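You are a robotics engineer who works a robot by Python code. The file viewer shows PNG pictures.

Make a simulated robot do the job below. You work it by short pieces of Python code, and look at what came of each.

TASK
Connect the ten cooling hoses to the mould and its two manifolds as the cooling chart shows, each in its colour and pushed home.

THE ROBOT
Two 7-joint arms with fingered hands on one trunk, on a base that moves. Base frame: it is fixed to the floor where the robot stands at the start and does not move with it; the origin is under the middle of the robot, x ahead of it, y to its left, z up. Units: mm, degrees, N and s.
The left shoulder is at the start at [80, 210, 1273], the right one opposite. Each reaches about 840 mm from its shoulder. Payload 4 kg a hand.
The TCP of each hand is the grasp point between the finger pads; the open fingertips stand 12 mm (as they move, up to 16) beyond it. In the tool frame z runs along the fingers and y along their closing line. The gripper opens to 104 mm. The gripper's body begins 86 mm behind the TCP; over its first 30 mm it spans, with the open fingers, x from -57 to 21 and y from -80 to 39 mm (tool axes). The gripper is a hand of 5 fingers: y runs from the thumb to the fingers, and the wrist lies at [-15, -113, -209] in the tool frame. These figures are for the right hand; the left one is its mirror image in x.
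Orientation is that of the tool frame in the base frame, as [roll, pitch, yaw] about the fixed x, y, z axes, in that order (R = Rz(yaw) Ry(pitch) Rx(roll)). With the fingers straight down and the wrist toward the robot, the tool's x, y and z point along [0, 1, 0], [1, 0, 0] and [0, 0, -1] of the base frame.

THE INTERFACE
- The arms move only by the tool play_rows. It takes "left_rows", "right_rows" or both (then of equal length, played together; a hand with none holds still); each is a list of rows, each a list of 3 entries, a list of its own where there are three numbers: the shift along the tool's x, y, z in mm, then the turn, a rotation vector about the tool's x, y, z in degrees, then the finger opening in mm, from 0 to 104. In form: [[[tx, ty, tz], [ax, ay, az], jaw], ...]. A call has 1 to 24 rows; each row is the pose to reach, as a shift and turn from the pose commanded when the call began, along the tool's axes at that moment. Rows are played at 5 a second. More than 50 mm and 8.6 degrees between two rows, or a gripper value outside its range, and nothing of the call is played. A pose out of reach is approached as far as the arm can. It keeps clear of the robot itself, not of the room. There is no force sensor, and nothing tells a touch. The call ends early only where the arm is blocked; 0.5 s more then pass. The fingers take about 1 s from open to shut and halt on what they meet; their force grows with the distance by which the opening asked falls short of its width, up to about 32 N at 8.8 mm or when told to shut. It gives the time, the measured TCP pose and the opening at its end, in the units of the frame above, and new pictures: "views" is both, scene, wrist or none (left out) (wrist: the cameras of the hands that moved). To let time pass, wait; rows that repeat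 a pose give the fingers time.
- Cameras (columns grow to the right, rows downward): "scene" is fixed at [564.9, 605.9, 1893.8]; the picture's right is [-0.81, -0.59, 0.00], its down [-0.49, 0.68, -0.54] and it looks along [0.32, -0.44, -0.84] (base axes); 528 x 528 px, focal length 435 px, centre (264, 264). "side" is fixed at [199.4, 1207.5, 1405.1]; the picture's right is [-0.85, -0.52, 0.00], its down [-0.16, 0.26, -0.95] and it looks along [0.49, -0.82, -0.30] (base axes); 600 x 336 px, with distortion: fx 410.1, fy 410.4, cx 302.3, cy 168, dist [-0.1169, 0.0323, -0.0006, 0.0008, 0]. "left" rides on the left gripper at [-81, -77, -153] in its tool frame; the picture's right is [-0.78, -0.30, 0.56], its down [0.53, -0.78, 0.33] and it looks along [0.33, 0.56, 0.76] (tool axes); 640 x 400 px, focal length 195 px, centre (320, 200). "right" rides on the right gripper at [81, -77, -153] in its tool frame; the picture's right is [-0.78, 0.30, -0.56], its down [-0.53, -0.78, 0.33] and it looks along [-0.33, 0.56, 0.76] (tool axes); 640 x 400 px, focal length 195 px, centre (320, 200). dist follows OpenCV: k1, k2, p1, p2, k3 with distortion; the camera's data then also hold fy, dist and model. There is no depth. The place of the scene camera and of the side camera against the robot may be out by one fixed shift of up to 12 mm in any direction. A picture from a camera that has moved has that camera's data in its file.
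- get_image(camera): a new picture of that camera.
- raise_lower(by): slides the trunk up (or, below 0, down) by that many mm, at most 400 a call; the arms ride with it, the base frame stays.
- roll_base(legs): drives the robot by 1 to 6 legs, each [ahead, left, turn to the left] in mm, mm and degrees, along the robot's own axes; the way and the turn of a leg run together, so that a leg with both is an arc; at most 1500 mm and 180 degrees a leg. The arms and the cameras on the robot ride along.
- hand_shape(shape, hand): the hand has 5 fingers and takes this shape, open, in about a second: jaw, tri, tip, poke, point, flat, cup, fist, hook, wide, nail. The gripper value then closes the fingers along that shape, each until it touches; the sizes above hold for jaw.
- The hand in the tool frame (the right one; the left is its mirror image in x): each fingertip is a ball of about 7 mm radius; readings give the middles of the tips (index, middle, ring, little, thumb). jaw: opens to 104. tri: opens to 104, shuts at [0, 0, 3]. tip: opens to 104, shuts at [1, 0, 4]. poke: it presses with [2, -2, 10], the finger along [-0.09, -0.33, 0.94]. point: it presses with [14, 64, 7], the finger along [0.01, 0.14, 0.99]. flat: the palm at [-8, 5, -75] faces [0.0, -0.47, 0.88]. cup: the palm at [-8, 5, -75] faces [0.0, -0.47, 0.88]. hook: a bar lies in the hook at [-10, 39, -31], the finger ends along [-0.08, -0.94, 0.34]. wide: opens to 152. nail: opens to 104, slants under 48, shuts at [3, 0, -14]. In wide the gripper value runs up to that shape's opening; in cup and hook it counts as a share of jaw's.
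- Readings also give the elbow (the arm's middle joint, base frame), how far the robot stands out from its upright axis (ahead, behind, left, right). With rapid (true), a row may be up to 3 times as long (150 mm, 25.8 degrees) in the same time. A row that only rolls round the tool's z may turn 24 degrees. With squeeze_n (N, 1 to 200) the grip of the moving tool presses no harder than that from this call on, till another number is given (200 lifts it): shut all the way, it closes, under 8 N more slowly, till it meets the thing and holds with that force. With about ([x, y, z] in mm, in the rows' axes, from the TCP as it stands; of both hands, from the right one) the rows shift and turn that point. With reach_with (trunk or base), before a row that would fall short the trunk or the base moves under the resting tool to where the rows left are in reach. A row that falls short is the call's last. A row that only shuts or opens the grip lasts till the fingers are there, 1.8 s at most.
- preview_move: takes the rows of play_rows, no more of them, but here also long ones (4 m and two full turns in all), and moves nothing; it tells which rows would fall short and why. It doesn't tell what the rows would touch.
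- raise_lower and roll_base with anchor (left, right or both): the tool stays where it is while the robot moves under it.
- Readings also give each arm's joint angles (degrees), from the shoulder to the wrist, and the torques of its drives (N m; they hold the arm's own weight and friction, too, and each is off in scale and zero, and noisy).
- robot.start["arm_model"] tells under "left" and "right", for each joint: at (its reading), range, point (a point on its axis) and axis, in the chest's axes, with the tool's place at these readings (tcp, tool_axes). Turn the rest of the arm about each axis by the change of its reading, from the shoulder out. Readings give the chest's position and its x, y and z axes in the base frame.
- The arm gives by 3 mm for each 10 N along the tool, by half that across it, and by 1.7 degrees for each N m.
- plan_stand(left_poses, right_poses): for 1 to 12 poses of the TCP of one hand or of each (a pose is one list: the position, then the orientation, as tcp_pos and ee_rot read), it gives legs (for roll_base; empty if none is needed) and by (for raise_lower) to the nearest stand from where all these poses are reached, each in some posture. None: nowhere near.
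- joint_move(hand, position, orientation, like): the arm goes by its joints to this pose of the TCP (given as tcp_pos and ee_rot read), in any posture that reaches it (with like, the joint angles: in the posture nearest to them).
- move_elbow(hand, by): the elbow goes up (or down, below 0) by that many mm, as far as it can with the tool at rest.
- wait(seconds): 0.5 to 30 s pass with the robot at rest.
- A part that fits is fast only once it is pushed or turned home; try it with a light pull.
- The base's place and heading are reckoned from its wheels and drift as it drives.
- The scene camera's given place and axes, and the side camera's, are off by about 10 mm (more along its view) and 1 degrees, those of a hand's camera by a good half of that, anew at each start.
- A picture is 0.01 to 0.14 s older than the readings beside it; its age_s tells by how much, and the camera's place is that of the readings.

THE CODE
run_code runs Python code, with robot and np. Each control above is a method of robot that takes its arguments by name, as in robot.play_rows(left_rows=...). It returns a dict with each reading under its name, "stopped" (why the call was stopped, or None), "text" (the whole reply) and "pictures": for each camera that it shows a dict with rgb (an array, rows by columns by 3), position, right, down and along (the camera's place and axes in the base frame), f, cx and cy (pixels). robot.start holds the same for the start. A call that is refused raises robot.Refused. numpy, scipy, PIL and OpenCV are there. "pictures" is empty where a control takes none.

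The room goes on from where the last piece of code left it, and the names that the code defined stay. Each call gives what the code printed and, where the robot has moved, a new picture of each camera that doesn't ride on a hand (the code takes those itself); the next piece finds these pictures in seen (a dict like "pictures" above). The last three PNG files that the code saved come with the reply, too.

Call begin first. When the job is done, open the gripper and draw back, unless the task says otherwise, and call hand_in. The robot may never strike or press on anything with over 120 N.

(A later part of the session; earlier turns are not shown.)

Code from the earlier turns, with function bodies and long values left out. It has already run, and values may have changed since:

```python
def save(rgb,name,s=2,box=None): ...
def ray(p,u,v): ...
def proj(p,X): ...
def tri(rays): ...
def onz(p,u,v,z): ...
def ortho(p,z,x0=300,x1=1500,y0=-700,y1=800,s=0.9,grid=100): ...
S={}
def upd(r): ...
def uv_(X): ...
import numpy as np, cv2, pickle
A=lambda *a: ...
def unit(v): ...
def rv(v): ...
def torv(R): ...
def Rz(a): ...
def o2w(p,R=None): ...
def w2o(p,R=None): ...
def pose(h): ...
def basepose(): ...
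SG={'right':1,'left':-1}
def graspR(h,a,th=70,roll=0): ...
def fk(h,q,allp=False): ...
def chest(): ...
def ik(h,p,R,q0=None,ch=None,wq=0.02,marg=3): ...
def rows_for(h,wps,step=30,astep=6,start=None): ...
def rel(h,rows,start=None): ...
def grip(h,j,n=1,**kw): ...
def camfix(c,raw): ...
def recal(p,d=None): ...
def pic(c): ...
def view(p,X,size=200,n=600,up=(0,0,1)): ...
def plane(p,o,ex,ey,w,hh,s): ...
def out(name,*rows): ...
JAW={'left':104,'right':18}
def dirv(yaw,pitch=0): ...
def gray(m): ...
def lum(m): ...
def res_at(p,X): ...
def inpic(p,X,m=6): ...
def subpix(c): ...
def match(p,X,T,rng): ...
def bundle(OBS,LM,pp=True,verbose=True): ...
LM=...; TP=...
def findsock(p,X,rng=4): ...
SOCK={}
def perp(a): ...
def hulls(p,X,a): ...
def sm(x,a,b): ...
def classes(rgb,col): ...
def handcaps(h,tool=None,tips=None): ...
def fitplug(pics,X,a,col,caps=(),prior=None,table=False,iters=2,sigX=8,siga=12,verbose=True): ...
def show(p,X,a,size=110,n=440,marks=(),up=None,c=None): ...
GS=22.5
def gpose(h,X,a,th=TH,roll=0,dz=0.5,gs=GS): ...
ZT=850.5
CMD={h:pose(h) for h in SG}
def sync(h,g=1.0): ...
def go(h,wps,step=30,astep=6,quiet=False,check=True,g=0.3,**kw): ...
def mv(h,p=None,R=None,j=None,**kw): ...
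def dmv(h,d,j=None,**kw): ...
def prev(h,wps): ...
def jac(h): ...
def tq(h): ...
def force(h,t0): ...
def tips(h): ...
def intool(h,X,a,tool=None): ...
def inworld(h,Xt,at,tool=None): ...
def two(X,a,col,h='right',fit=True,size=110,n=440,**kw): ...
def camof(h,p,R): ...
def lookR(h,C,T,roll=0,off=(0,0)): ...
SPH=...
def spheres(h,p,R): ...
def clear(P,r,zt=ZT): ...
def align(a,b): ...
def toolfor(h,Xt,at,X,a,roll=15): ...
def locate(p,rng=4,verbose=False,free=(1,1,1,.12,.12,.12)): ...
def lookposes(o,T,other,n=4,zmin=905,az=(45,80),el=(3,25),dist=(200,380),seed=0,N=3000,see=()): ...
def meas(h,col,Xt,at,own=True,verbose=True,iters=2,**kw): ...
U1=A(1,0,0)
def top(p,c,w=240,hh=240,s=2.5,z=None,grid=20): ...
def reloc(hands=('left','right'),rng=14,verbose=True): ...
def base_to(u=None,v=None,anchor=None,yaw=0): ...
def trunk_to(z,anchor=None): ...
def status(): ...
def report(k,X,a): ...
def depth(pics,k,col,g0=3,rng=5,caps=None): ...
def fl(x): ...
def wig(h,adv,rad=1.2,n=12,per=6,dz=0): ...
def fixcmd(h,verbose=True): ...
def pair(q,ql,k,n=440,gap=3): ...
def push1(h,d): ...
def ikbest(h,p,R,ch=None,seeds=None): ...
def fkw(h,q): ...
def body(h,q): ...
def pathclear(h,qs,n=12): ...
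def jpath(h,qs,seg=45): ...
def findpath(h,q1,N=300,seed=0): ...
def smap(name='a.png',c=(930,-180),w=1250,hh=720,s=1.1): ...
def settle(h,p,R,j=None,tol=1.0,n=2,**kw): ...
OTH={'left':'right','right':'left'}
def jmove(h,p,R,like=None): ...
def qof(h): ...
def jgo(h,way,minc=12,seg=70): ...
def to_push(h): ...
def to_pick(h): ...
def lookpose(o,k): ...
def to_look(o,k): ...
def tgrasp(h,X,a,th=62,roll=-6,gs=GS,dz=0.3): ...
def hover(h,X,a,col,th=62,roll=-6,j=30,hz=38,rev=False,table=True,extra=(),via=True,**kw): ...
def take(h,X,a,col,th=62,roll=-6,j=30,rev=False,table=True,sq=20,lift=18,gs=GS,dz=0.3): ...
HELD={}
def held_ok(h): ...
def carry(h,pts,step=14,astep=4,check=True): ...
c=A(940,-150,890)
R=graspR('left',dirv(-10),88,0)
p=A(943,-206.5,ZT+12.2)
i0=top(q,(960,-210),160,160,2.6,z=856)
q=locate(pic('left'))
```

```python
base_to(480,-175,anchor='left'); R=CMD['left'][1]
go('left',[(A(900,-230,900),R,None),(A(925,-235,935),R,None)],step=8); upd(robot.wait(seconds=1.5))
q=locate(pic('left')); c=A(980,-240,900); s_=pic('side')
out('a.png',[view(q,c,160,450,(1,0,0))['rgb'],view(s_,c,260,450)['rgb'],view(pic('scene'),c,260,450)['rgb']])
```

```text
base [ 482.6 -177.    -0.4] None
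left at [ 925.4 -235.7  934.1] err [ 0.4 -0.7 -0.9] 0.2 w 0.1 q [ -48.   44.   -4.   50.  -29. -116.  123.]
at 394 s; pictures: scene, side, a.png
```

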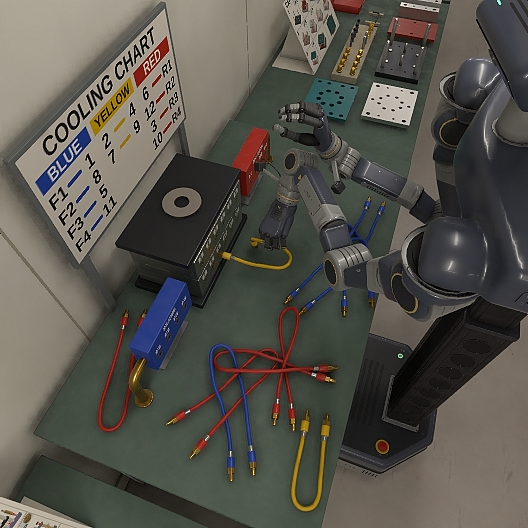

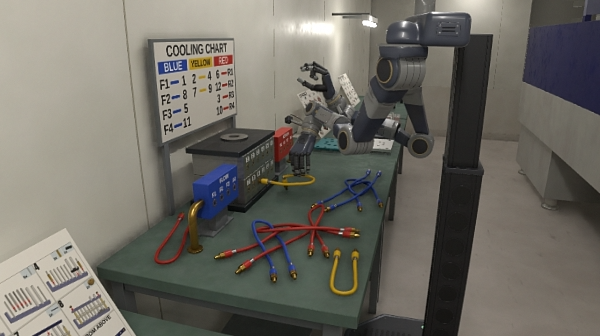

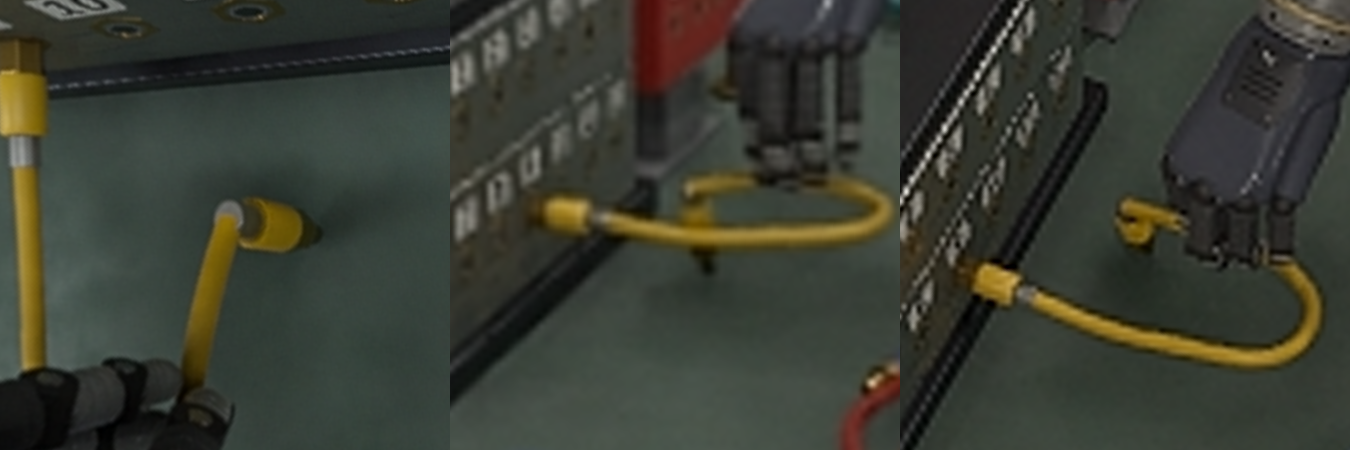

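```python
R=CMD['left'][1]; wp=[(A(935,-192,935),R,None),(A(933,-194,918),R,None)]
for t in (25,45,65,80,90): wp.append((A(935-62*np.sin(np.radians(t)),-192-34*np.sin(np.radians(t)),865+56*np.cos(np.radians(t))),R,None))
go('left',wp,step=7); upd(robot.wait(seconds=.5))
q=locate(pic('left')); out('a.png',top(q,(960,-220),200,200,2.6))
```

```text
left at [ 874.5 -225.5  865.5] err [1.5 0.5 0.5] 0.1 w 0.1 q [ -55.   34.    3.   52.  -31. -110.  129.]
at 401 s; pictures: scene, side, a.png
```

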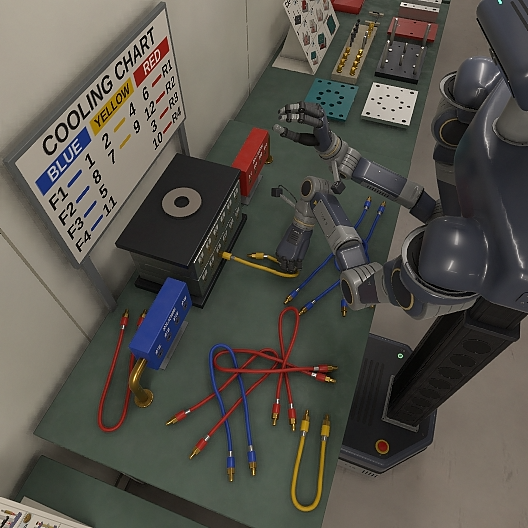

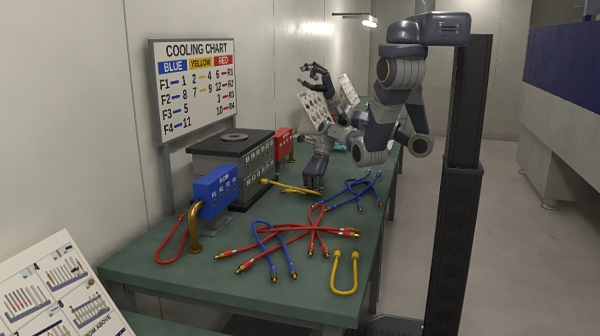

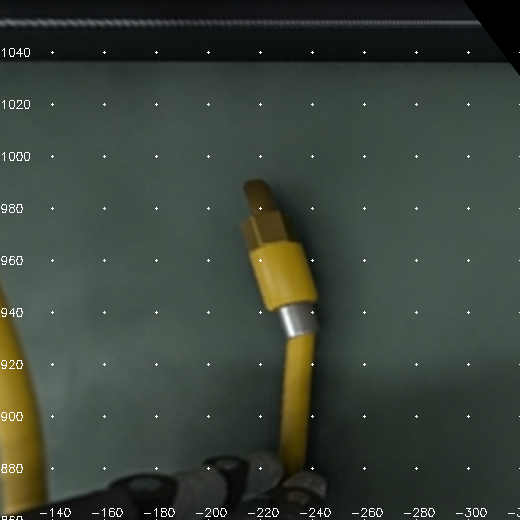

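```python
dmv('left',[41,13,-1],step=6); grip('left',20,n=2); upd(robot.wait(seconds=1)); dmv('left',[-5,-8,70],step=12)
upd(robot.hand_shape(shape='tri',hand='left')); grip('left',28)
mv('left',[965,-225,950],graspR('left',dirv(0),62,0))
q=locate(pic('left'),verbose=True); out('a.png',top(q,(960,-210),200,200,2.6))
```

```text
left at [ 914.  -212.6  866.3] err [-0.4  0.2  2.1] 0.1 w 0.1 q [ -50.   37.    3.   48.  -32. -106.  126.]
left at [ 910.3 -223.   933.8] err [ 1.  -2.2 -1. ] 0.2 w 21.5 q [ -56.   40.   11.   58.  -41. -115.  117.]
left at [ 964.7 -224.3  948.6] err [-0.3  0.7 -1.4] 0.2 w 26.8 q [ -56.   38.    8.   56.  -50. -106.  141.]
locate left 11 [-0.17, 2.85, -0.62, -0.05, -0.14, -0.11] rms 0.07
at 411 s; pictures: scene, side, a.png
```

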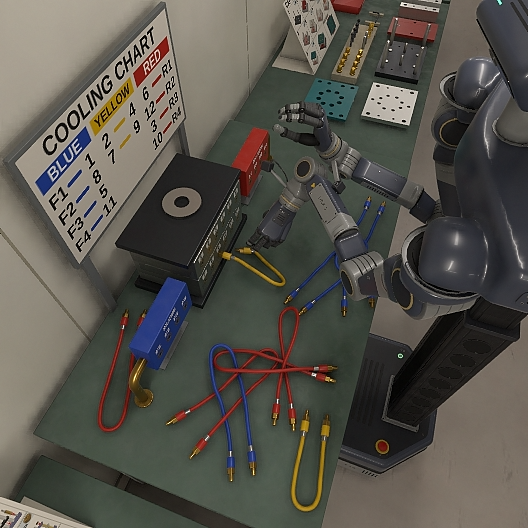

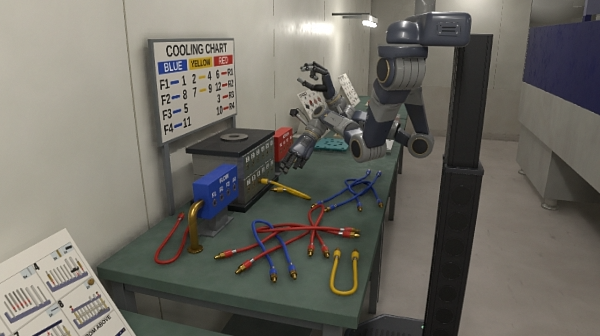

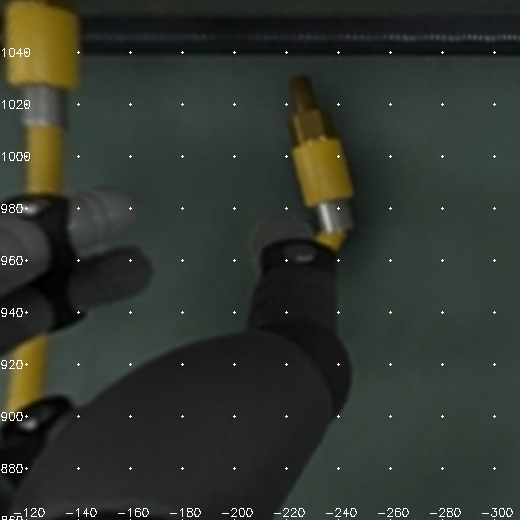

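```python
reloc(('left',),verbose=False)
base_to(484,-235,anchor='left'); reloc(('left',))
X,a,q=hover('left',A(1015,-229,859.75),dirv(14),'yellow',j=28)
ims=take('left',X,a,'yellow',j=28); out('a.png',[show(q,X,a,n=340)]+ims); status()
```

```text
base [ 483.3 -236.1   -0.4] None
reloc [11] [-0.47, -1.11, -0.06]
reloc [11] [0.01, 0.01, -0.0]
plug [1014.1 -228.1  858.9] yaw 14.4 pitch -2.1 cost 30.4
   grasp error along 1.1 side 1.5 up -3.5
   grasp error along -0.4 side 2.1 up -1.4
   grasp error along 0.1 side 2.5 up -0.5
   took: w 10.8 [[-8.8, 8.7, 3.4], [8.0, 11.8, 2.7], [-1.1, -14.1, 3.0]]
   in tool: grasp pt [ 2.2 -2.4  6.9] th 55.2 side 0.9
right [ 927.8 -372.4 1281.4] q [  4. -10.   1. 112. -30.  50.  35.] elbow [ 490.4 -440.2 1037.7]
left [ 988.7 -231.3  878. ] q [ -48.   48.   11.   26.  -52. -100.  159.] elbow [ 699.1 -187.8 1110.8]
at 419 s; pictures: scene, side, a.png
```

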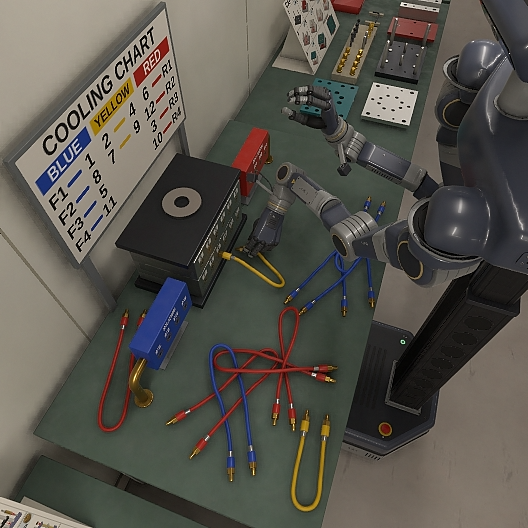

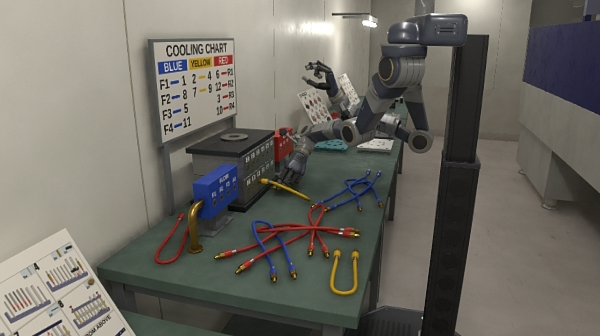

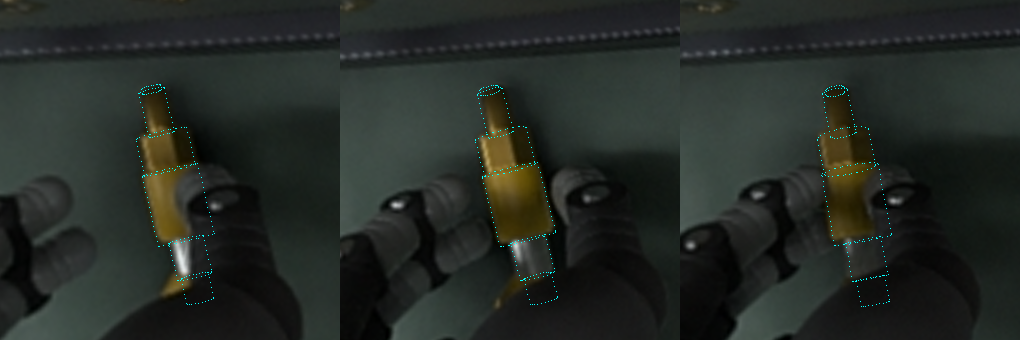

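```python
lib12=r'''
def look2(h,k,iters=2,own=True):
    Xt,at,col=HELD[h]; o=OTH[h]
    q,ql=locate(pic(h)),locate(pic(o)); X,a=inworld(h,Xt,at,CMD[h])
    for p in (q,ql):
        if (col=='blue' and k[0]=='F') or (col=='red' and k[0]=='R'): p['wc']=0.25
    X,a=fitplug([q,ql],X,a,col,caps=handcaps('right')+handcaps('left'),iters=iters,verbose=False,sigX=4,siga=6)
    T=X+a*15.5; Xt1,at1=intool(h,X,a,CMD[h])
    print('   %s gap %.1f tip dv %.1f dz %.1f yaw %.1f pitch %.1f | th %.0f side %.0f w %.1f lab %d/%d'%(k,SOCK[k][0]-X[0],T[1]-SOCK[k][1],T[2]-SOCK[k][2],np.degrees(np.arctan2(a[1],a[0])),np.degrees(np.arcsin(a[2])),
          np.degrees(np.arctan2(at1[0]*SG[h],at1[2])),np.degrees(np.arcsin(at1[1])),S[h+'_gripper_width'],q['nlab'],ql['nlab']))
    return X,a,Xt1,at1,q,ql
def both(q,ql,X,a,k,n=320): return np.vstack([show(q,X,a,90,n,[SOCK[k]]),show(ql,X,a,90,n,[SOCK[k]])])
def lineup(h,k,roll=10,gaps=(36,25,20)):
    ims=[]
    for i,gap in enumerate(gaps):
        Xt,at,col=HELD[h]; p,R=toolfor(h,Xt,at,SOCK[k]-A(gap,0,0),U1,roll); mv(h,p,R,step=10,astep=3,g=0,quiet=True); held_ok(h)
        X,a,Xt1,at1,q,ql=look2(h,k,2 if i==0 else 1); g=1 if i==0 else .6
        HELD[h]=(Xt+g*(Xt1-Xt),unit(at+g*(at1-at)),col); ims.append(both(q,ql,X,a,k))
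    return ims
def enter(h,k,roll=10,fmax=12.5):
    Xt,at,col=HELD[h]; p,R=toolfor(h,Xt,at,SOCK[k]-A(17,0,0),U1,roll); mv(h,p,R,step=8,astep=3,g=0,quiet=True); t0=tq(h); gap=17
    while gap>1:
        push1(h,[2.5 if gap>8 else 2,0,0]); gap-=2.5 if gap>8 else 2; F=force(h,t0); e=pose(h)[0]-CMD[h][0]
        print('   cmd gap %.1f'%gap,'F',F,'err',e,'w',S[h+'_gripper_width'])
        if F[0]>fmax or S[h+'_gripper_width']<7: break
    X,a,Xt1,at1,q,ql=look2(h,k,1)
    return SOCK[k][0]-X[0],both(q,ql,X,a,k)
def letgo(h,k,roll=10,j=27):
    push1(h,[-2.5,0,0]); grip(h,j,n=2); upv=rv(U1*roll*SG[h])@A(0,0,1); HELD.pop(h,None)
    go(h,[(CMD[h][0]+upv*22-A(4,0,0),CMD[h][1],None),(CMD[h][0]+upv*45-A(25,0,0),CMD[h][1],None)],step=9,quiet=True)
'''
exec(lib12)
carry('left',[(A(995,-228,935),dirv(5),5),(A(990,-195,985),U1,10),(A(985,-120,985),U1,10)],step=12)
base_to(480,-112,anchor='left')
carry('left',[(A(985,-72,960),U1,10),(SOCK['7']-A(55,0,0),U1,10)],step=12)
to_look('right','7'); reloc()
ims=lineup('left','7'); out('a.png',ims)
```

```text
left at [ 961.9 -116.9  991.9] err [ 1.5 -0.4  0.5] 0.4 w 0.1 q [-44.  13.  13. 102. -44. -99. 122.]
!! grip lost 0.1 [[-8.7, 2.5, 3.8], [8.6, 3.0, 2.0], [0.8, -2.6, 2.5]]
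Traceback (most recent call last):
  File "code76", line 34, in <module>
    carry('left',[(A(995,-228,935),dirv(5),5),(A(990,-195,985),U1,10),(A(985,-120,985),U1,10)],step=12)
    ~~~~~^^^^^^^^^^^^^^^^^^^^^^^^^^^^^^^^^^^^^^^^^^^^^^^^^^^^^^^^^^^^^^^^^^^^^^^^^^^^^^^^^^^^^^^^^^^^^^
RuntimeError: grip lost
at 423 s; pictures: scene, side
```

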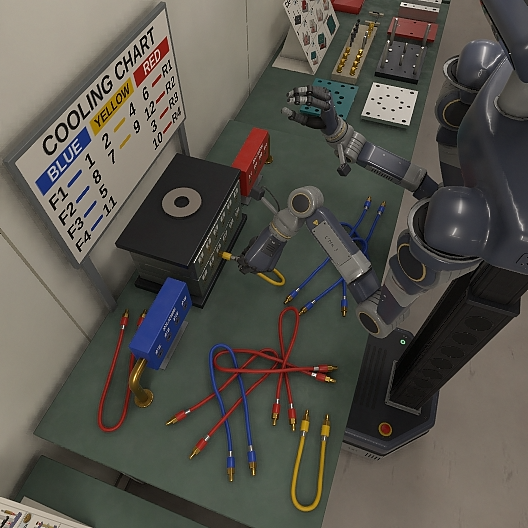

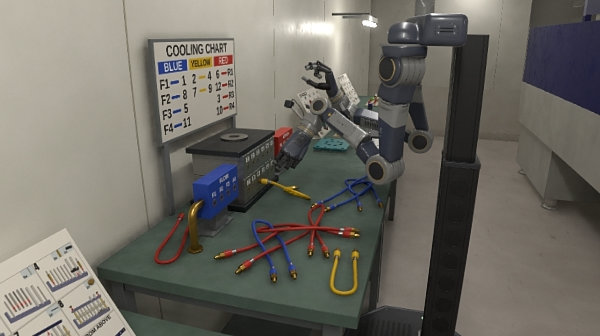

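```python
HELD.clear(); grip('left',28); mv('left',[950,-230,970],graspR('left',dirv(-20),62,0))
q=locate(pic('left'),verbose=True); out('a.png',top(q,(940,-210),260,240,2.4))
```

```text
left at [ 950.6 -230.1  971.4] err [ 0.6 -0.1  1.4] 0.3 w 27.1 q [-51.  20.   4.  88. -47. -99. 116.]
locate left 9 [1.34, -1.57, 0.35, -0.11, 0.01, 0.02] rms 0.05
at 426 s; pictures: scene, side, a.png
```

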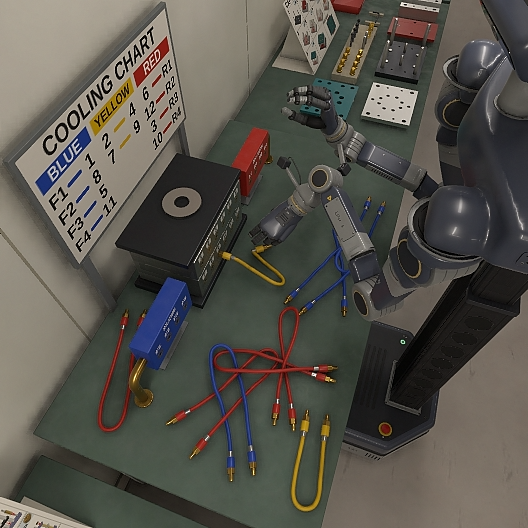

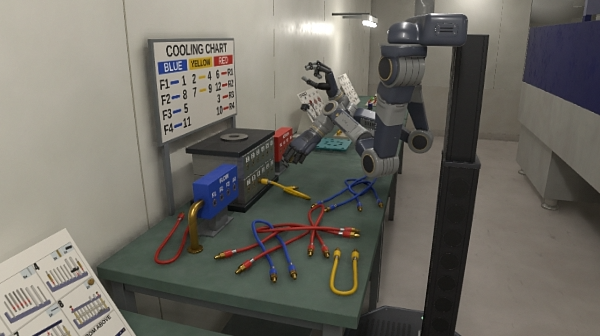

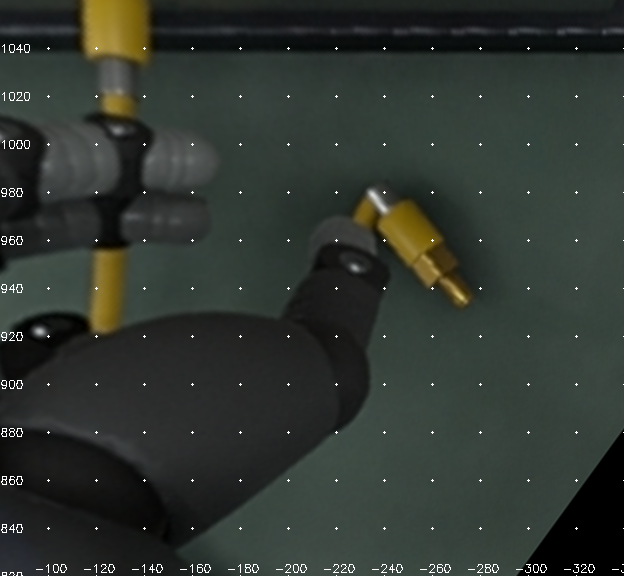

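```python
mv('left',[900,-130,1080],graspR('left',dirv(-90),80,0))
T=A(900,-130,1080); best=[]
for roll in (-60,-40,-20,0,20):
  for off in ((-200,60),(-230,-40),(-170,120)):
    p,R=lookR('right',T+A(-10,-200,30),T,roll,off); qq,e=ik('right',p,R,[10,15,0,65,-68,85,52]); P,r=body('right',qq); Q,rq=body('left',qof('left'))
    print(roll,off,p,qq.round(0),round(e,1),round(clear(P,r).min()),round((np.linalg.norm(P[:,None]-Q[None],axis=2)-r[:,None]-rq[None]).min()))
```

```text
left at [ 900.7 -131.9 1079.7] err [ 0.7 -1.9 -0.3] 0.4 w 27.1 q [ -26.   15.   14.  127.   -3. -104.   13.]
-60 (-200, 60) [ 959.3 -183.  1207.4] [ -2.  28.  -6.  71. -59.  84.  65.] 0.0 58 60
-60 (-230, -40) [1016.3 -209.2 1183.2] [  0.  23.  -4.  80. -69.  66.  67.] 0.0 80 94
-60 (-170, 120) [ 914.8 -172.5 1212.3] [ -4.  32.  -8.  67. -56.  95.  66.] 0.0 44 34
-40 (-200, 60) [ 995.9 -189.1 1179.4] [ -2.  27.  -5.  68. -59.  75.  76.] 0.0 45 73
-40 (-230, -40) [1039.9 -217.3 1137.1] [  1.  21.  -5.  77. -75.  59.  83.] 0.0 43 108
-40 (-170, 120) [ 956.3 -176.5 1199.2] [ -5.  30.  -6.  63. -53.  87.  76.] 0.0 23 45
-20 (-200, 60) [1020.5 -196.1 1140.6] [ -2.  23.  -5.  67. -60.  65.  89.] 0.0 27 81
-20 (-230, -40) [1046.1 -225.3 1085.8] [  2.  19.  -5.  77. -84.  54. 102.] 0.0 -3 115
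-20 (-170, 120) [ 990.6 -182.2 1172.7] [ -5.  27.  -5.  61. -51.  77.  86.] 0.0 23 57
0 (-200, 60) [1030.2 -203.3 1095.8] [ -1.  19.  -6.  69. -65.  55. 105.] 0.0 17 91
0 (-230, -40) [1034.1 -232.3 1035.2] [  1.  15.  -4.  78. -96.  52. 125.] 0.0 -22 127
0 (-170, 120) [1013.7 -188.9 1136.2] [ -5.  22.  -5.  63. -51.  65.  98.] 0.0 21 65
20 (-200, 60) [1023.7 -209.8 1050.2] [  0.  13.  -8.  73. -76.  47. 126.] 0.0 -22 101
20 (-230, -40) [1005.4 -237.4  991.7] [   0.   12.   -3.   81. -110.   54.  148.] 0.0 -10 133
20 (-170, 120) [1022.6 -195.6 1093.9] [ -3.  16.  -8.  67. -54.  52. 113.] 0.0 0 75
at 429 s; pictures: scene, side
```

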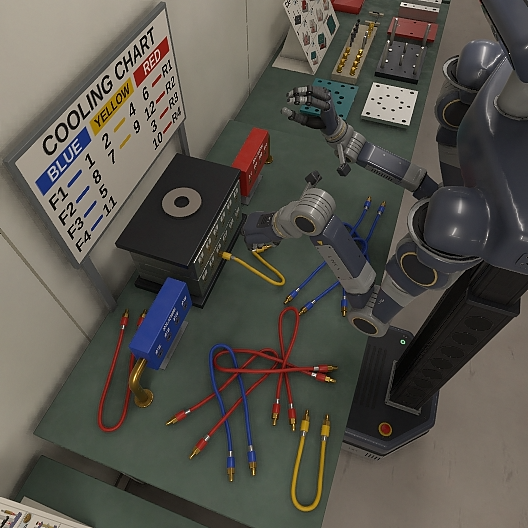

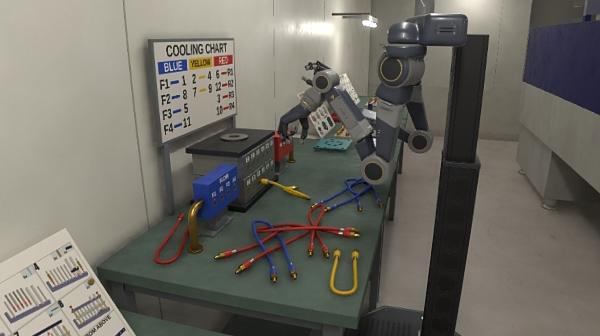

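```python
p,R=lookR('right',T+A(-10,-200,30),T,-60,(-230,-40)); qq,e=ik('right',p,R,[10,15,0,65,-68,85,52]); jgo('right',[qq],seg=100)
ims=[]
for sh in ('jaw','nail','tri'):
    upd(robot.hand_shape(shape=sh,hand='left')); grip('left',14,n=3); q=pic('right'); p,R=pose('left')
    im=plane(q,p+R@A(-6,0,-30),R[:,1],R[:,2],120,110,3.9).copy()
    for y in range(-50,51,10):
        for z in range(-80,21,10): cv2.circle(im,(int((y+60)*3.9),int((z+85)*3.9)),1,(0,255,255),-1)
    for t in A(S['left_fingertips'])[[0,4]]: cv2.circle(im,(int((t[1]+60)*3.9),int((t[2]+85)*3.9)),int(7*3.9),(255,0,255),1)
    ims.append(im); print(sh,A(S['left_fingertips']).tolist())
out('a.png',ims)
```

```text
jaw [[-6.2, 13.2, 3.3], [11.8, 14.5, 4.1], [27.0, 15.1, 1.4], [42.6, 17.1, -11.9], [0.6, -14.6, 3.2]]
nail [[-3.6, 14.4, -14.7], [8.9, -3.5, -47.6], [24.4, -6.5, -55.1], [36.3, -8.1, -62.1], [-2.4, -15.1, -14.6]]
tri [[-8.7, 12.6, 4.6], [8.5, 14.8, 3.5], [24.4, -6.5, -55.1], [36.9, -8.1, -61.2], [-1.1, -15.2, 2.9]]
at 441 s; pictures: scene, side, a.png
```

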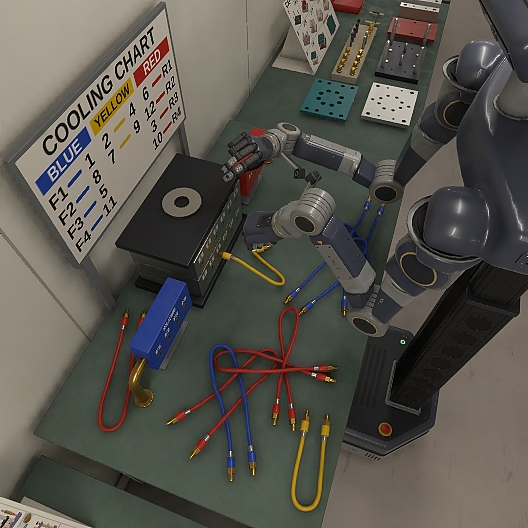

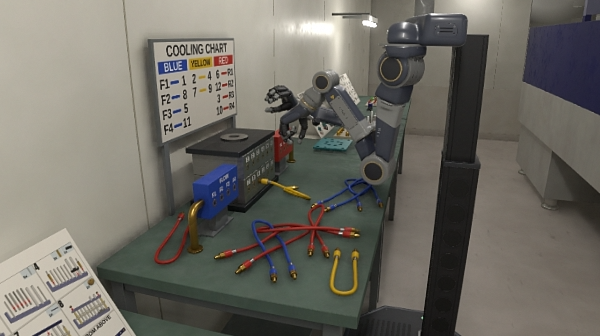

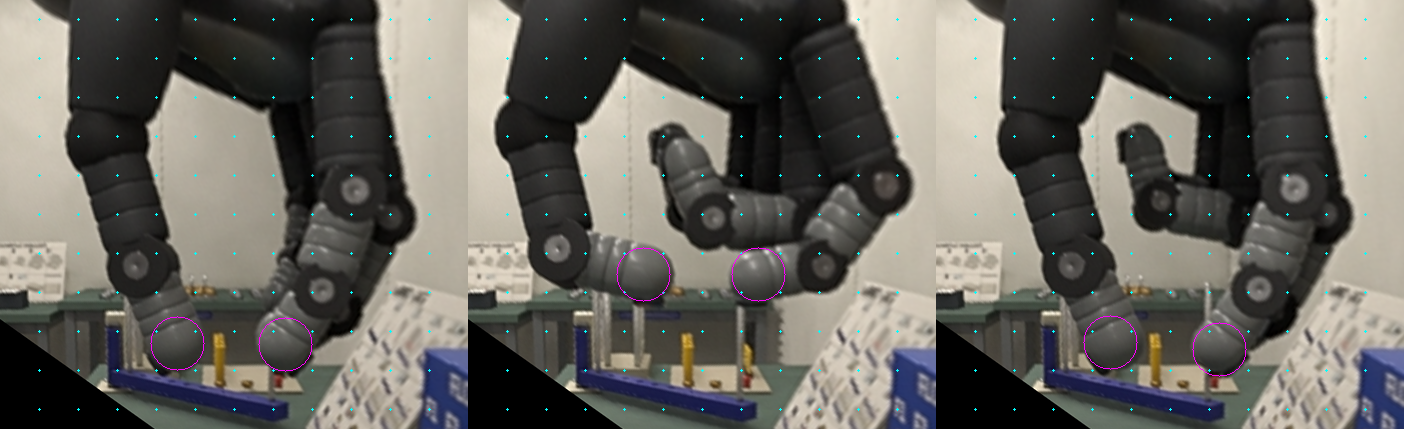

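```python
SPH[6]=[8,33,-37,11]; SPH[7]=[-8,39,-30,11]; SPH[9]=[-50,24,-68,12]
to_look('right','10'); grip('left',26)
X,a,q=hover('left',A(945,-266,859.75),dirv(-140),'yellow',th=75,roll=-3,j=26)
ims=take('left',X,a,'yellow',th=75,roll=-3,j=26,sq=9,dz=-1.2,lift=12)
def seat_in(h,k='10'):
    Xt,at,col=HELD[h]; X,a,Xt,at,q,ql=look2(h,k); HELD[h]=(Xt,at,col); g=Xt-at*GS; t=A(tips(h)); m=(t[0]+t[1])/4+t[2]/2
    Xt2,at2=intool(h,X,a,q['tool']); g=Xt2-at2*GS; n=unit(np.cross(at2,[0,1,0])); n*=np.sign(n[2])
    print('      outward offset %.1f, along %.1f, side %.1f'%((g-m)@n,(g-m)@at2,(g-m)[1]),tips(h)); return both(q,ql,X,a,k)
carry('left',[(A(975,-275,875),dirv(-90),0),(A(990,-250,878),dirv(-45),0),(A(985,-225,880),dirv(-10),0)],step=10,astep=4)
im=seat_in('left'); out('a.png',[np.vstack([cv2.resize(i,(320,320)) for i in ims]),im])
```

```text
plug [ 945.8 -265.9  859.4] yaw -141.9 pitch -0.7 cost 70.6
   grasp error along -0.3 side -3.4 up -2.0
   grasp error along 0.2 side -0.9 up -2.4
   grasp error along 0.2 side -2.7 up -2.2
   took: w 19.3 [[-9.2, 14.8, 3.4], [8.5, 15.9, 2.8], [-0.9, -13.0, 2.1]]
   in tool: grasp pt [0.5 0.7 5.2] th 75.3 side 0.6
left at [ 960.7 -221.8  884.5] err [-1.1 -0.1 -0.7] 0.3 w 15.9 q [-55.  29.  19.  63. -48. -97. 120.]
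   10 gap 65.1 tip dv -18.5 dz -39.1 yaw -9.3 pitch -2.3 | th 73 side 1 w 15.9 lab 5/0
      outward offset 2.1, along -2.3, side -0.6 [[-7.9, 15.0, 3.6], [8.2, 15.5, 3.6], [-0.5, -13.8, 1.8]]
at 461 s; pictures: scene, side, a.png
```

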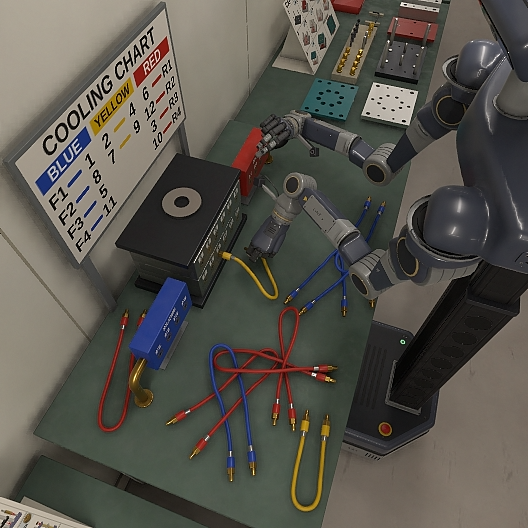

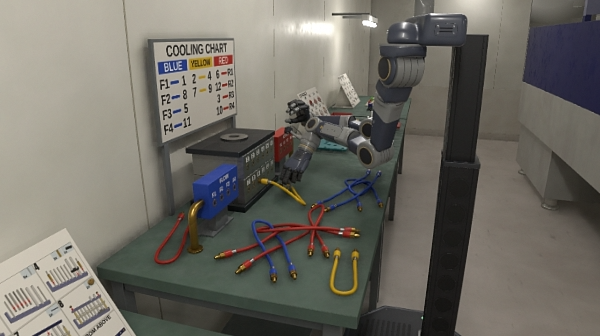

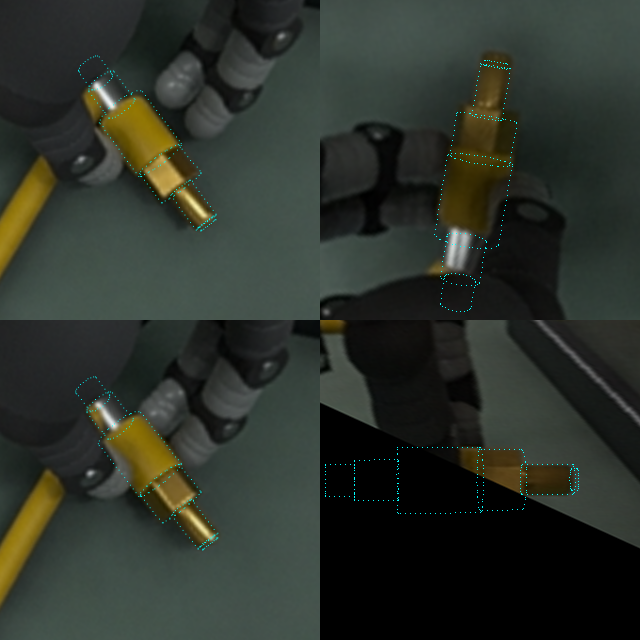

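```python
carry('left',[(A(995,-222,916),dirv(-5),5)],step=10,astep=4)
ql=pic('right'); print([ (k,round(match(ql,X_,TP[k],12)[1],2),round(res_at(ql,X_),2)) for k,X_ in LM.items() if inpic(ql,X_)])
im=seat_in('left'); out('a.png',[im,cv2.resize(ql['rgb'],(1024,640))])
```

```text
left at [ 974.  -218.1  922.1] err [0.2 1.4 0. ] 0.3 w 15.9 q [ -54.   31.   21.   70.  -47. -100.  119.]
[('1', 0, np.float64(0.17)), ('7', 0, np.float64(0.19)), ('2', 0, np.float64(0.2)), ('8', 0.9, np.float64(0.23)), ('3', 0.87, np.float64(0.25)), ('9', 0.93, np.float64(0.28)), ('4', 0.88, np.float64(0.31)), ('10', 0.9, np.float64(0.36)), ('5', 0.82, np.float64(0.4)), ('11', 0.93, np.float64(0.47)), ('6', 0.85, np.float64(0.53)), ('12', 0.88, np.float64(0.63)), ('F1', 0, np.float64(0.08)), ('F2', 0, np.float64(0.09)), ('F3', 0, np.float64(0.11)), ('F4', 0, np.float64(0.12))]
   10 gap 50.5 tip dv -11.6 dz -1.0 yaw -2.7 pitch -7.3 | th 66 side 4 w 15.9 lab 8/0
      outward offset -1.3, along -0.6, side -0.6 [[-7.9, 15.0, 3.6], [8.2, 15.5, 3.6], [-0.5, -13.8, 1.8]]
at 462 s; pictures: scene, side, a.png
```

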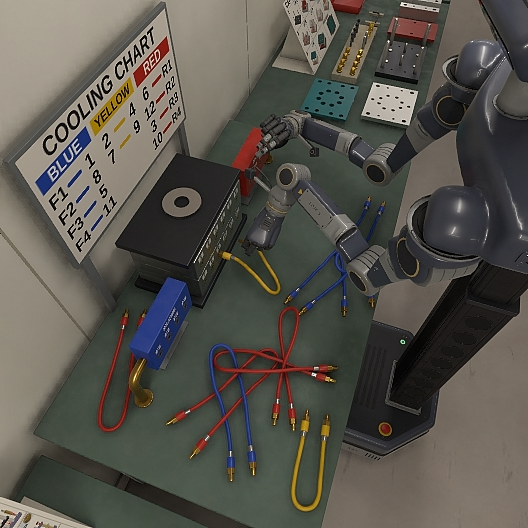

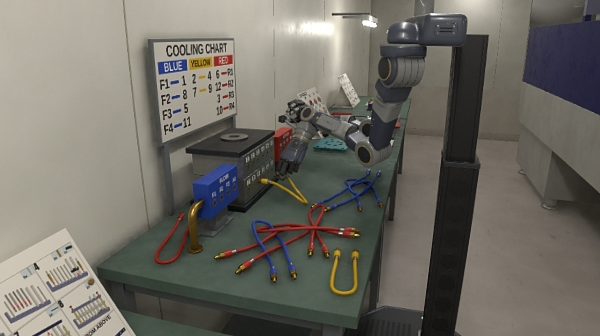

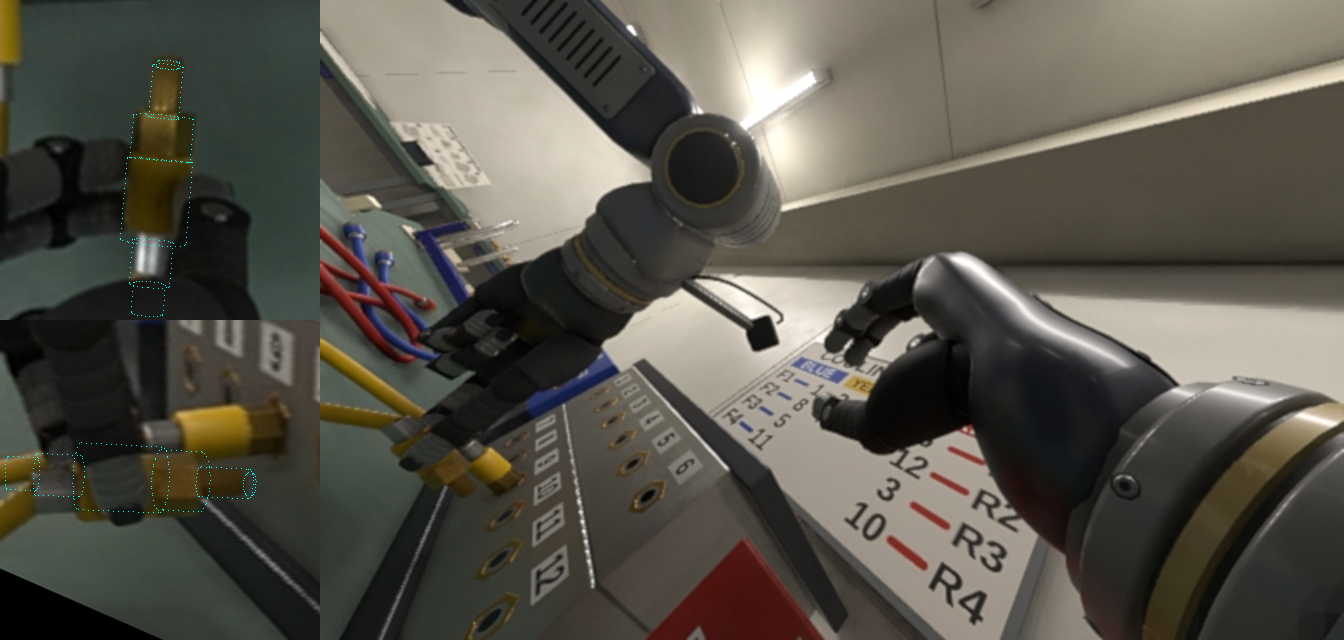

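```python
locate.__defaults__=(10,False,(1,1,1,.12,.12,.12))
locate(pic('right'),verbose=True); im0=seat_in('left'); to_push('right')
for X_,a_,ro in [(A(995,-215,950),U1,5),(A(992,-190,975),U1,8),(A(990,-160,980),U1,10),(A(990,-130,975),U1,10),(A(990,-100,960),U1,10)]:
    carry('left',[(X_,a_,ro)],step=8); print('     ',tips('left'))
    if S['left_gripper_width']<13: break
q=pic('left'); X,a=inworld('left',*HELD['left'][:2]); out('a.png',[im0,view(pic('side'),X,260,640)['rgb'],np.vstack([show(q,X,a,n=320)]*2)])
```

```text
locate right 4 [3.35, -2.74, 2.22, -0.0, -0.04, -0.01] rms 0.05
   10 gap 48.1 tip dv -12.7 dz 1.6 yaw -4.2 pitch -3.0 | th 70 side 2 w 15.9 lab 8/5
      outward offset -1.2, along 1.9, side -0.4 [[-7.9, 15.0, 3.6], [8.2, 15.5, 3.6], [-0.5, -13.8, 1.8]]
left at [ 968.3 -215.1  950.1] err [-0.8  0.5 -1.7] 0.3 w 15.5 q [ -55.   31.   20.   74.  -49. -104.  121.]
      [[-8.3, 15.5, 5.4], [8.8, 14.5, 2.8], [-0.5, -13.8, 1.8]]
left at [ 966.  -189.7  975.4] err [-0.   0.8 -1.5] 0.2 w 15.5 q [ -53.   29.   22.   84.  -47. -106.  115.]
      [[-8.3, 15.5, 5.4], [8.8, 14.5, 2.8], [-0.5, -13.8, 1.8]]
left at [ 963.2 -158.8  980.1] err [-0.8  1.6 -1.8] 0.2 w 17.3 q [ -51.   26.   23.   90.  -44. -106.  110.]
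      [[-8.0, 15.2, 2.6], [8.8, 14.5, 2.8], [-0.5, -13.8, 1.8]]
left at [ 961.7 -131.2  975. ] err [-2.4 -0.8 -1.9] 0.2 w 17.3 q [ -49.   22.   24.   93.  -43. -104.  108.]
      [[-8.0, 15.2, 2.6], [8.8, 14.5, 2.8], [-0.5, -13.8, 1.8]]
left at [962.6 -99.7 959.8] err [-1.4  0.7 -2.1] 0.2 w 17.3 q [ -46.   19.   26.   95.  -41. -101.  106.]
      [[-8.0, 15.2, 2.6], [8.8, 14.5, 2.8], [-0.5, -13.8, 1.8]]
at 471 s; pictures: scene, side, a.png
```

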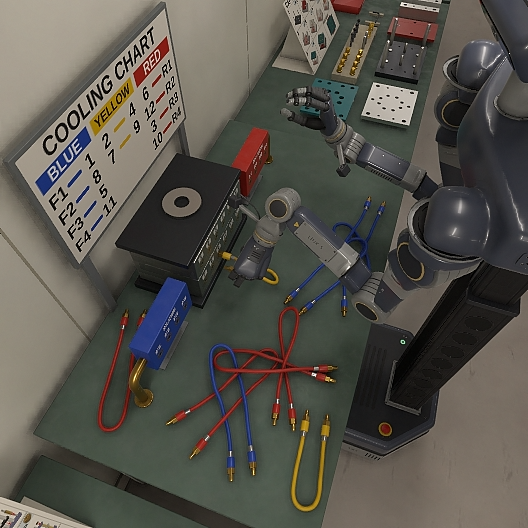

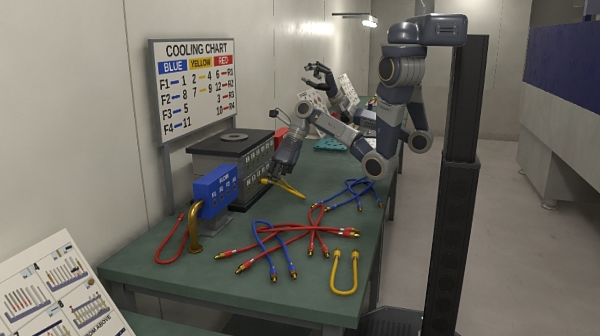

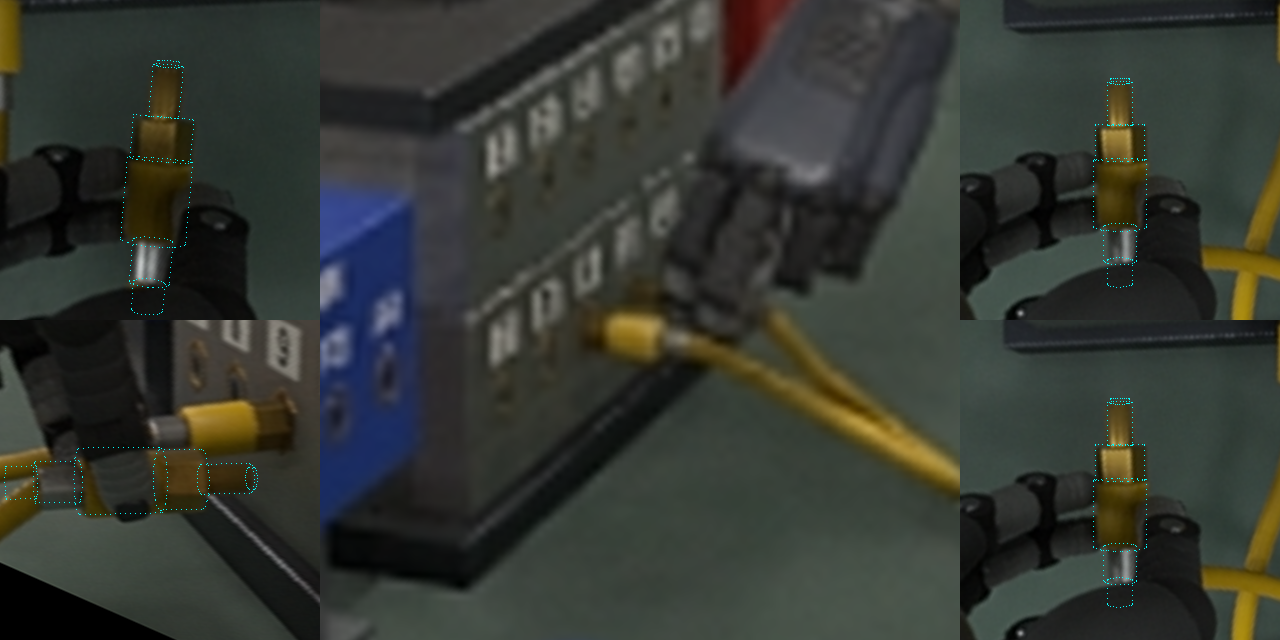

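```python
base_to(482,-115,anchor='left'); held_ok('left')
carry('left',[(A(990,-75,945),U1,10),(SOCK['7']-A(50,0,0),U1,10)],step=8)
to_look('right','7'); reloc()
ims=lineup('left','7'); out('a.png',ims)
```

```text
base [ 485.  -116.1   -0.6] None
left at [970.8 -70.9 919. ] err [-1.1  1.   0.6] 0.1 w 17.3 q [-53.  26.  24.  77. -43. -97. 121.]
reloc [7, 7] [1.87, -0.44, 0.26]
reloc [7, 7] [-0.03, -0.0, -0.01]
   7 gap 37.9 tip dv 0.9 dz 1.0 yaw 1.6 pitch 2.9 | th 73 side 3 w 17.3 lab 6/7
   7 gap 24.9 tip dv -1.7 dz 0.0 yaw 1.3 pitch -0.3 | th 73 side 5 w 17.3 lab 2/7
   7 gap 19.5 tip dv -1.0 dz -1.1 yaw -1.5 pitch 0.4 | th 73 side 3 w 17.3 lab 0/7
at 481 s; pictures: scene, side, a.png
```

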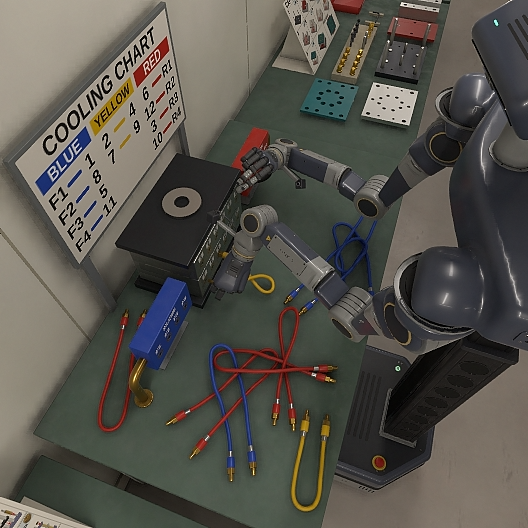

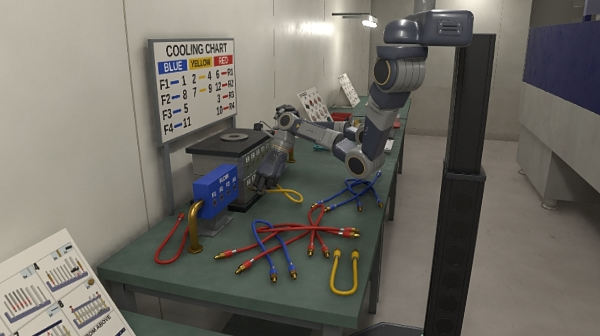

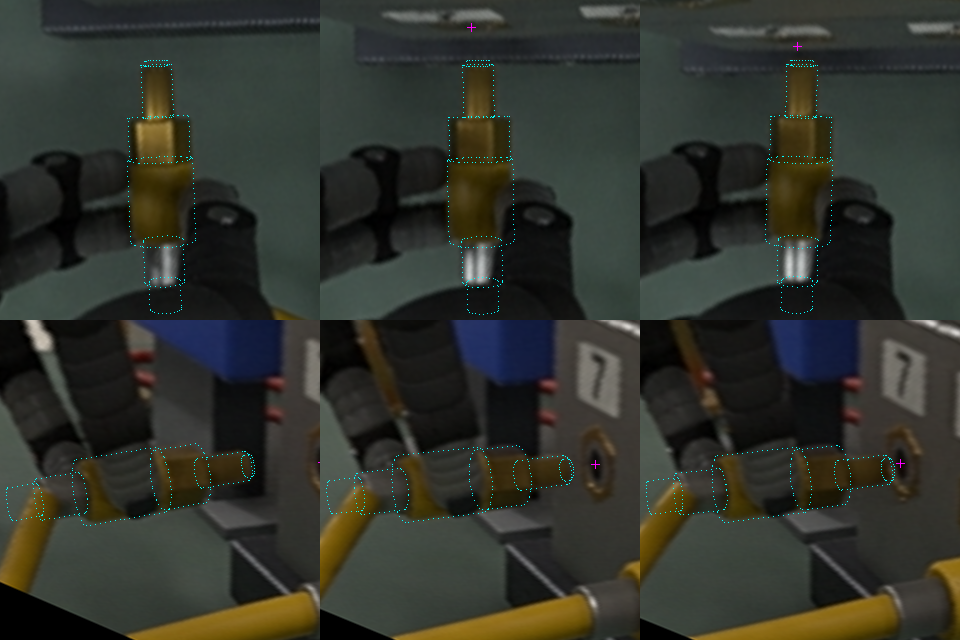

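```python
def enter(h,k,roll=10,fmax=11,sq=13):
    Xt,at,col=HELD[h]; p,R=toolfor(h,Xt,at,SOCK[k]-A(17,0,0),U1,roll); mv(h,p,R,step=8,astep=3,g=0,quiet=True); t0=tq(h); gap=17; w0=S[h+'_gripper_width']; log=[]
    while gap>1.5:
        d=2.5 if gap>8 else 2; push1(h,[d,0,0]); gap-=d
        if gap==14.5: grip(h,0,squeeze_n=sq)
        F=force(h,t0); e=pose(h)[0]-CMD[h][0]; log.append('%.0f:F%s e%.1f w%.0f'%(gap,F.round(0).astype(int).tolist(),e[0],S[h+'_gripper_width']))
        if F[0]>fmax or S[h+'_gripper_width']<min(10,w0-3): break
    print('   ',' '.join(log))
    X,a,Xt1,at1,q,ql=look2(h,k,1)
    return SOCK[k][0]-X[0],both(q,ql,X,a,k)
g,im=enter('left','7'); out('a.png',im)
```

```text
14:F[-1, 0, 0] e1.9 w16 12:F[0, -1, 0] e0.8 w16 10:F[1, -1, 1] e-2.3 w16 7:F[4, -2, 1] e-0.9 w15 5:F[8, -1, 0] e-2.6 w15 3:F[4, -1, 1] e-1.7 w15 1:F[8, -1, 0] e-2.6 w15
   7 gap 5.2 tip dv 0.1 dz 0.3 yaw -0.1 pitch 0.2 | th 74 side 3 w 15.4 lab 0/6
at 486 s; pictures: scene, side, a.png
```

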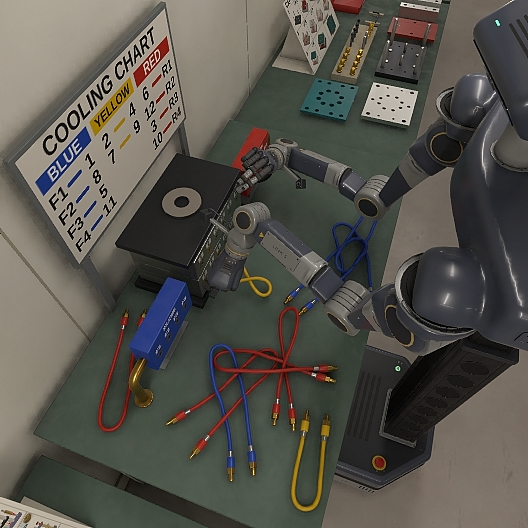

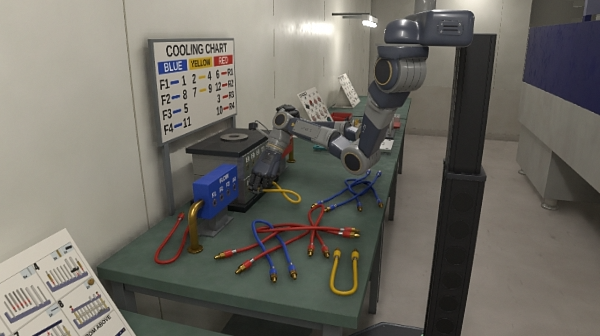

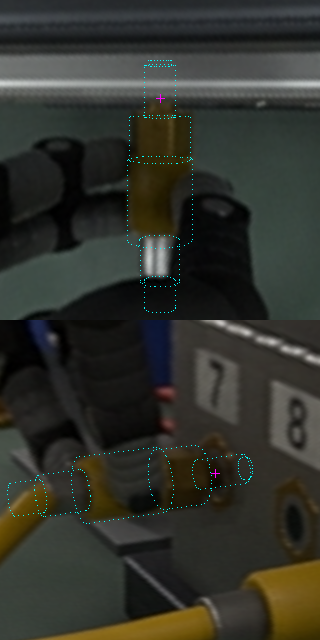

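```python
h='left'; grip(h,0,squeeze_n=22); t0=tq(h); F0=A(6,0,0)
for i in range(10):
    push1(h,[1.5,0,0]); F=force(h,t0)+F0; ql=locate(pic('right')); dd=fl(depth([ql],'7','yellow',2,6))
    print(i,'F',F,'err',pose(h)[0]-CMD[h][0],'w',S[h+'_gripper_width'],tips(h),dd)
    if F[0]>30 or S[h+'_gripper_width']<8 or dd[0][1]<1: break
q=pic(h); out('a.png',both(q,ql,SOCK['7'],U1,'7'))
```

```text
0 F [7.9 0.2 0.1] err [-3.6  0.3  1.2] w 12.9 [[-9.8, 14.5, 4.0], [7.1, 15.0, 3.4], [0.1, -12.4, 2.3]] [[6.2, -3.8]]
at 488 s; pictures: scene, side, a.png
```

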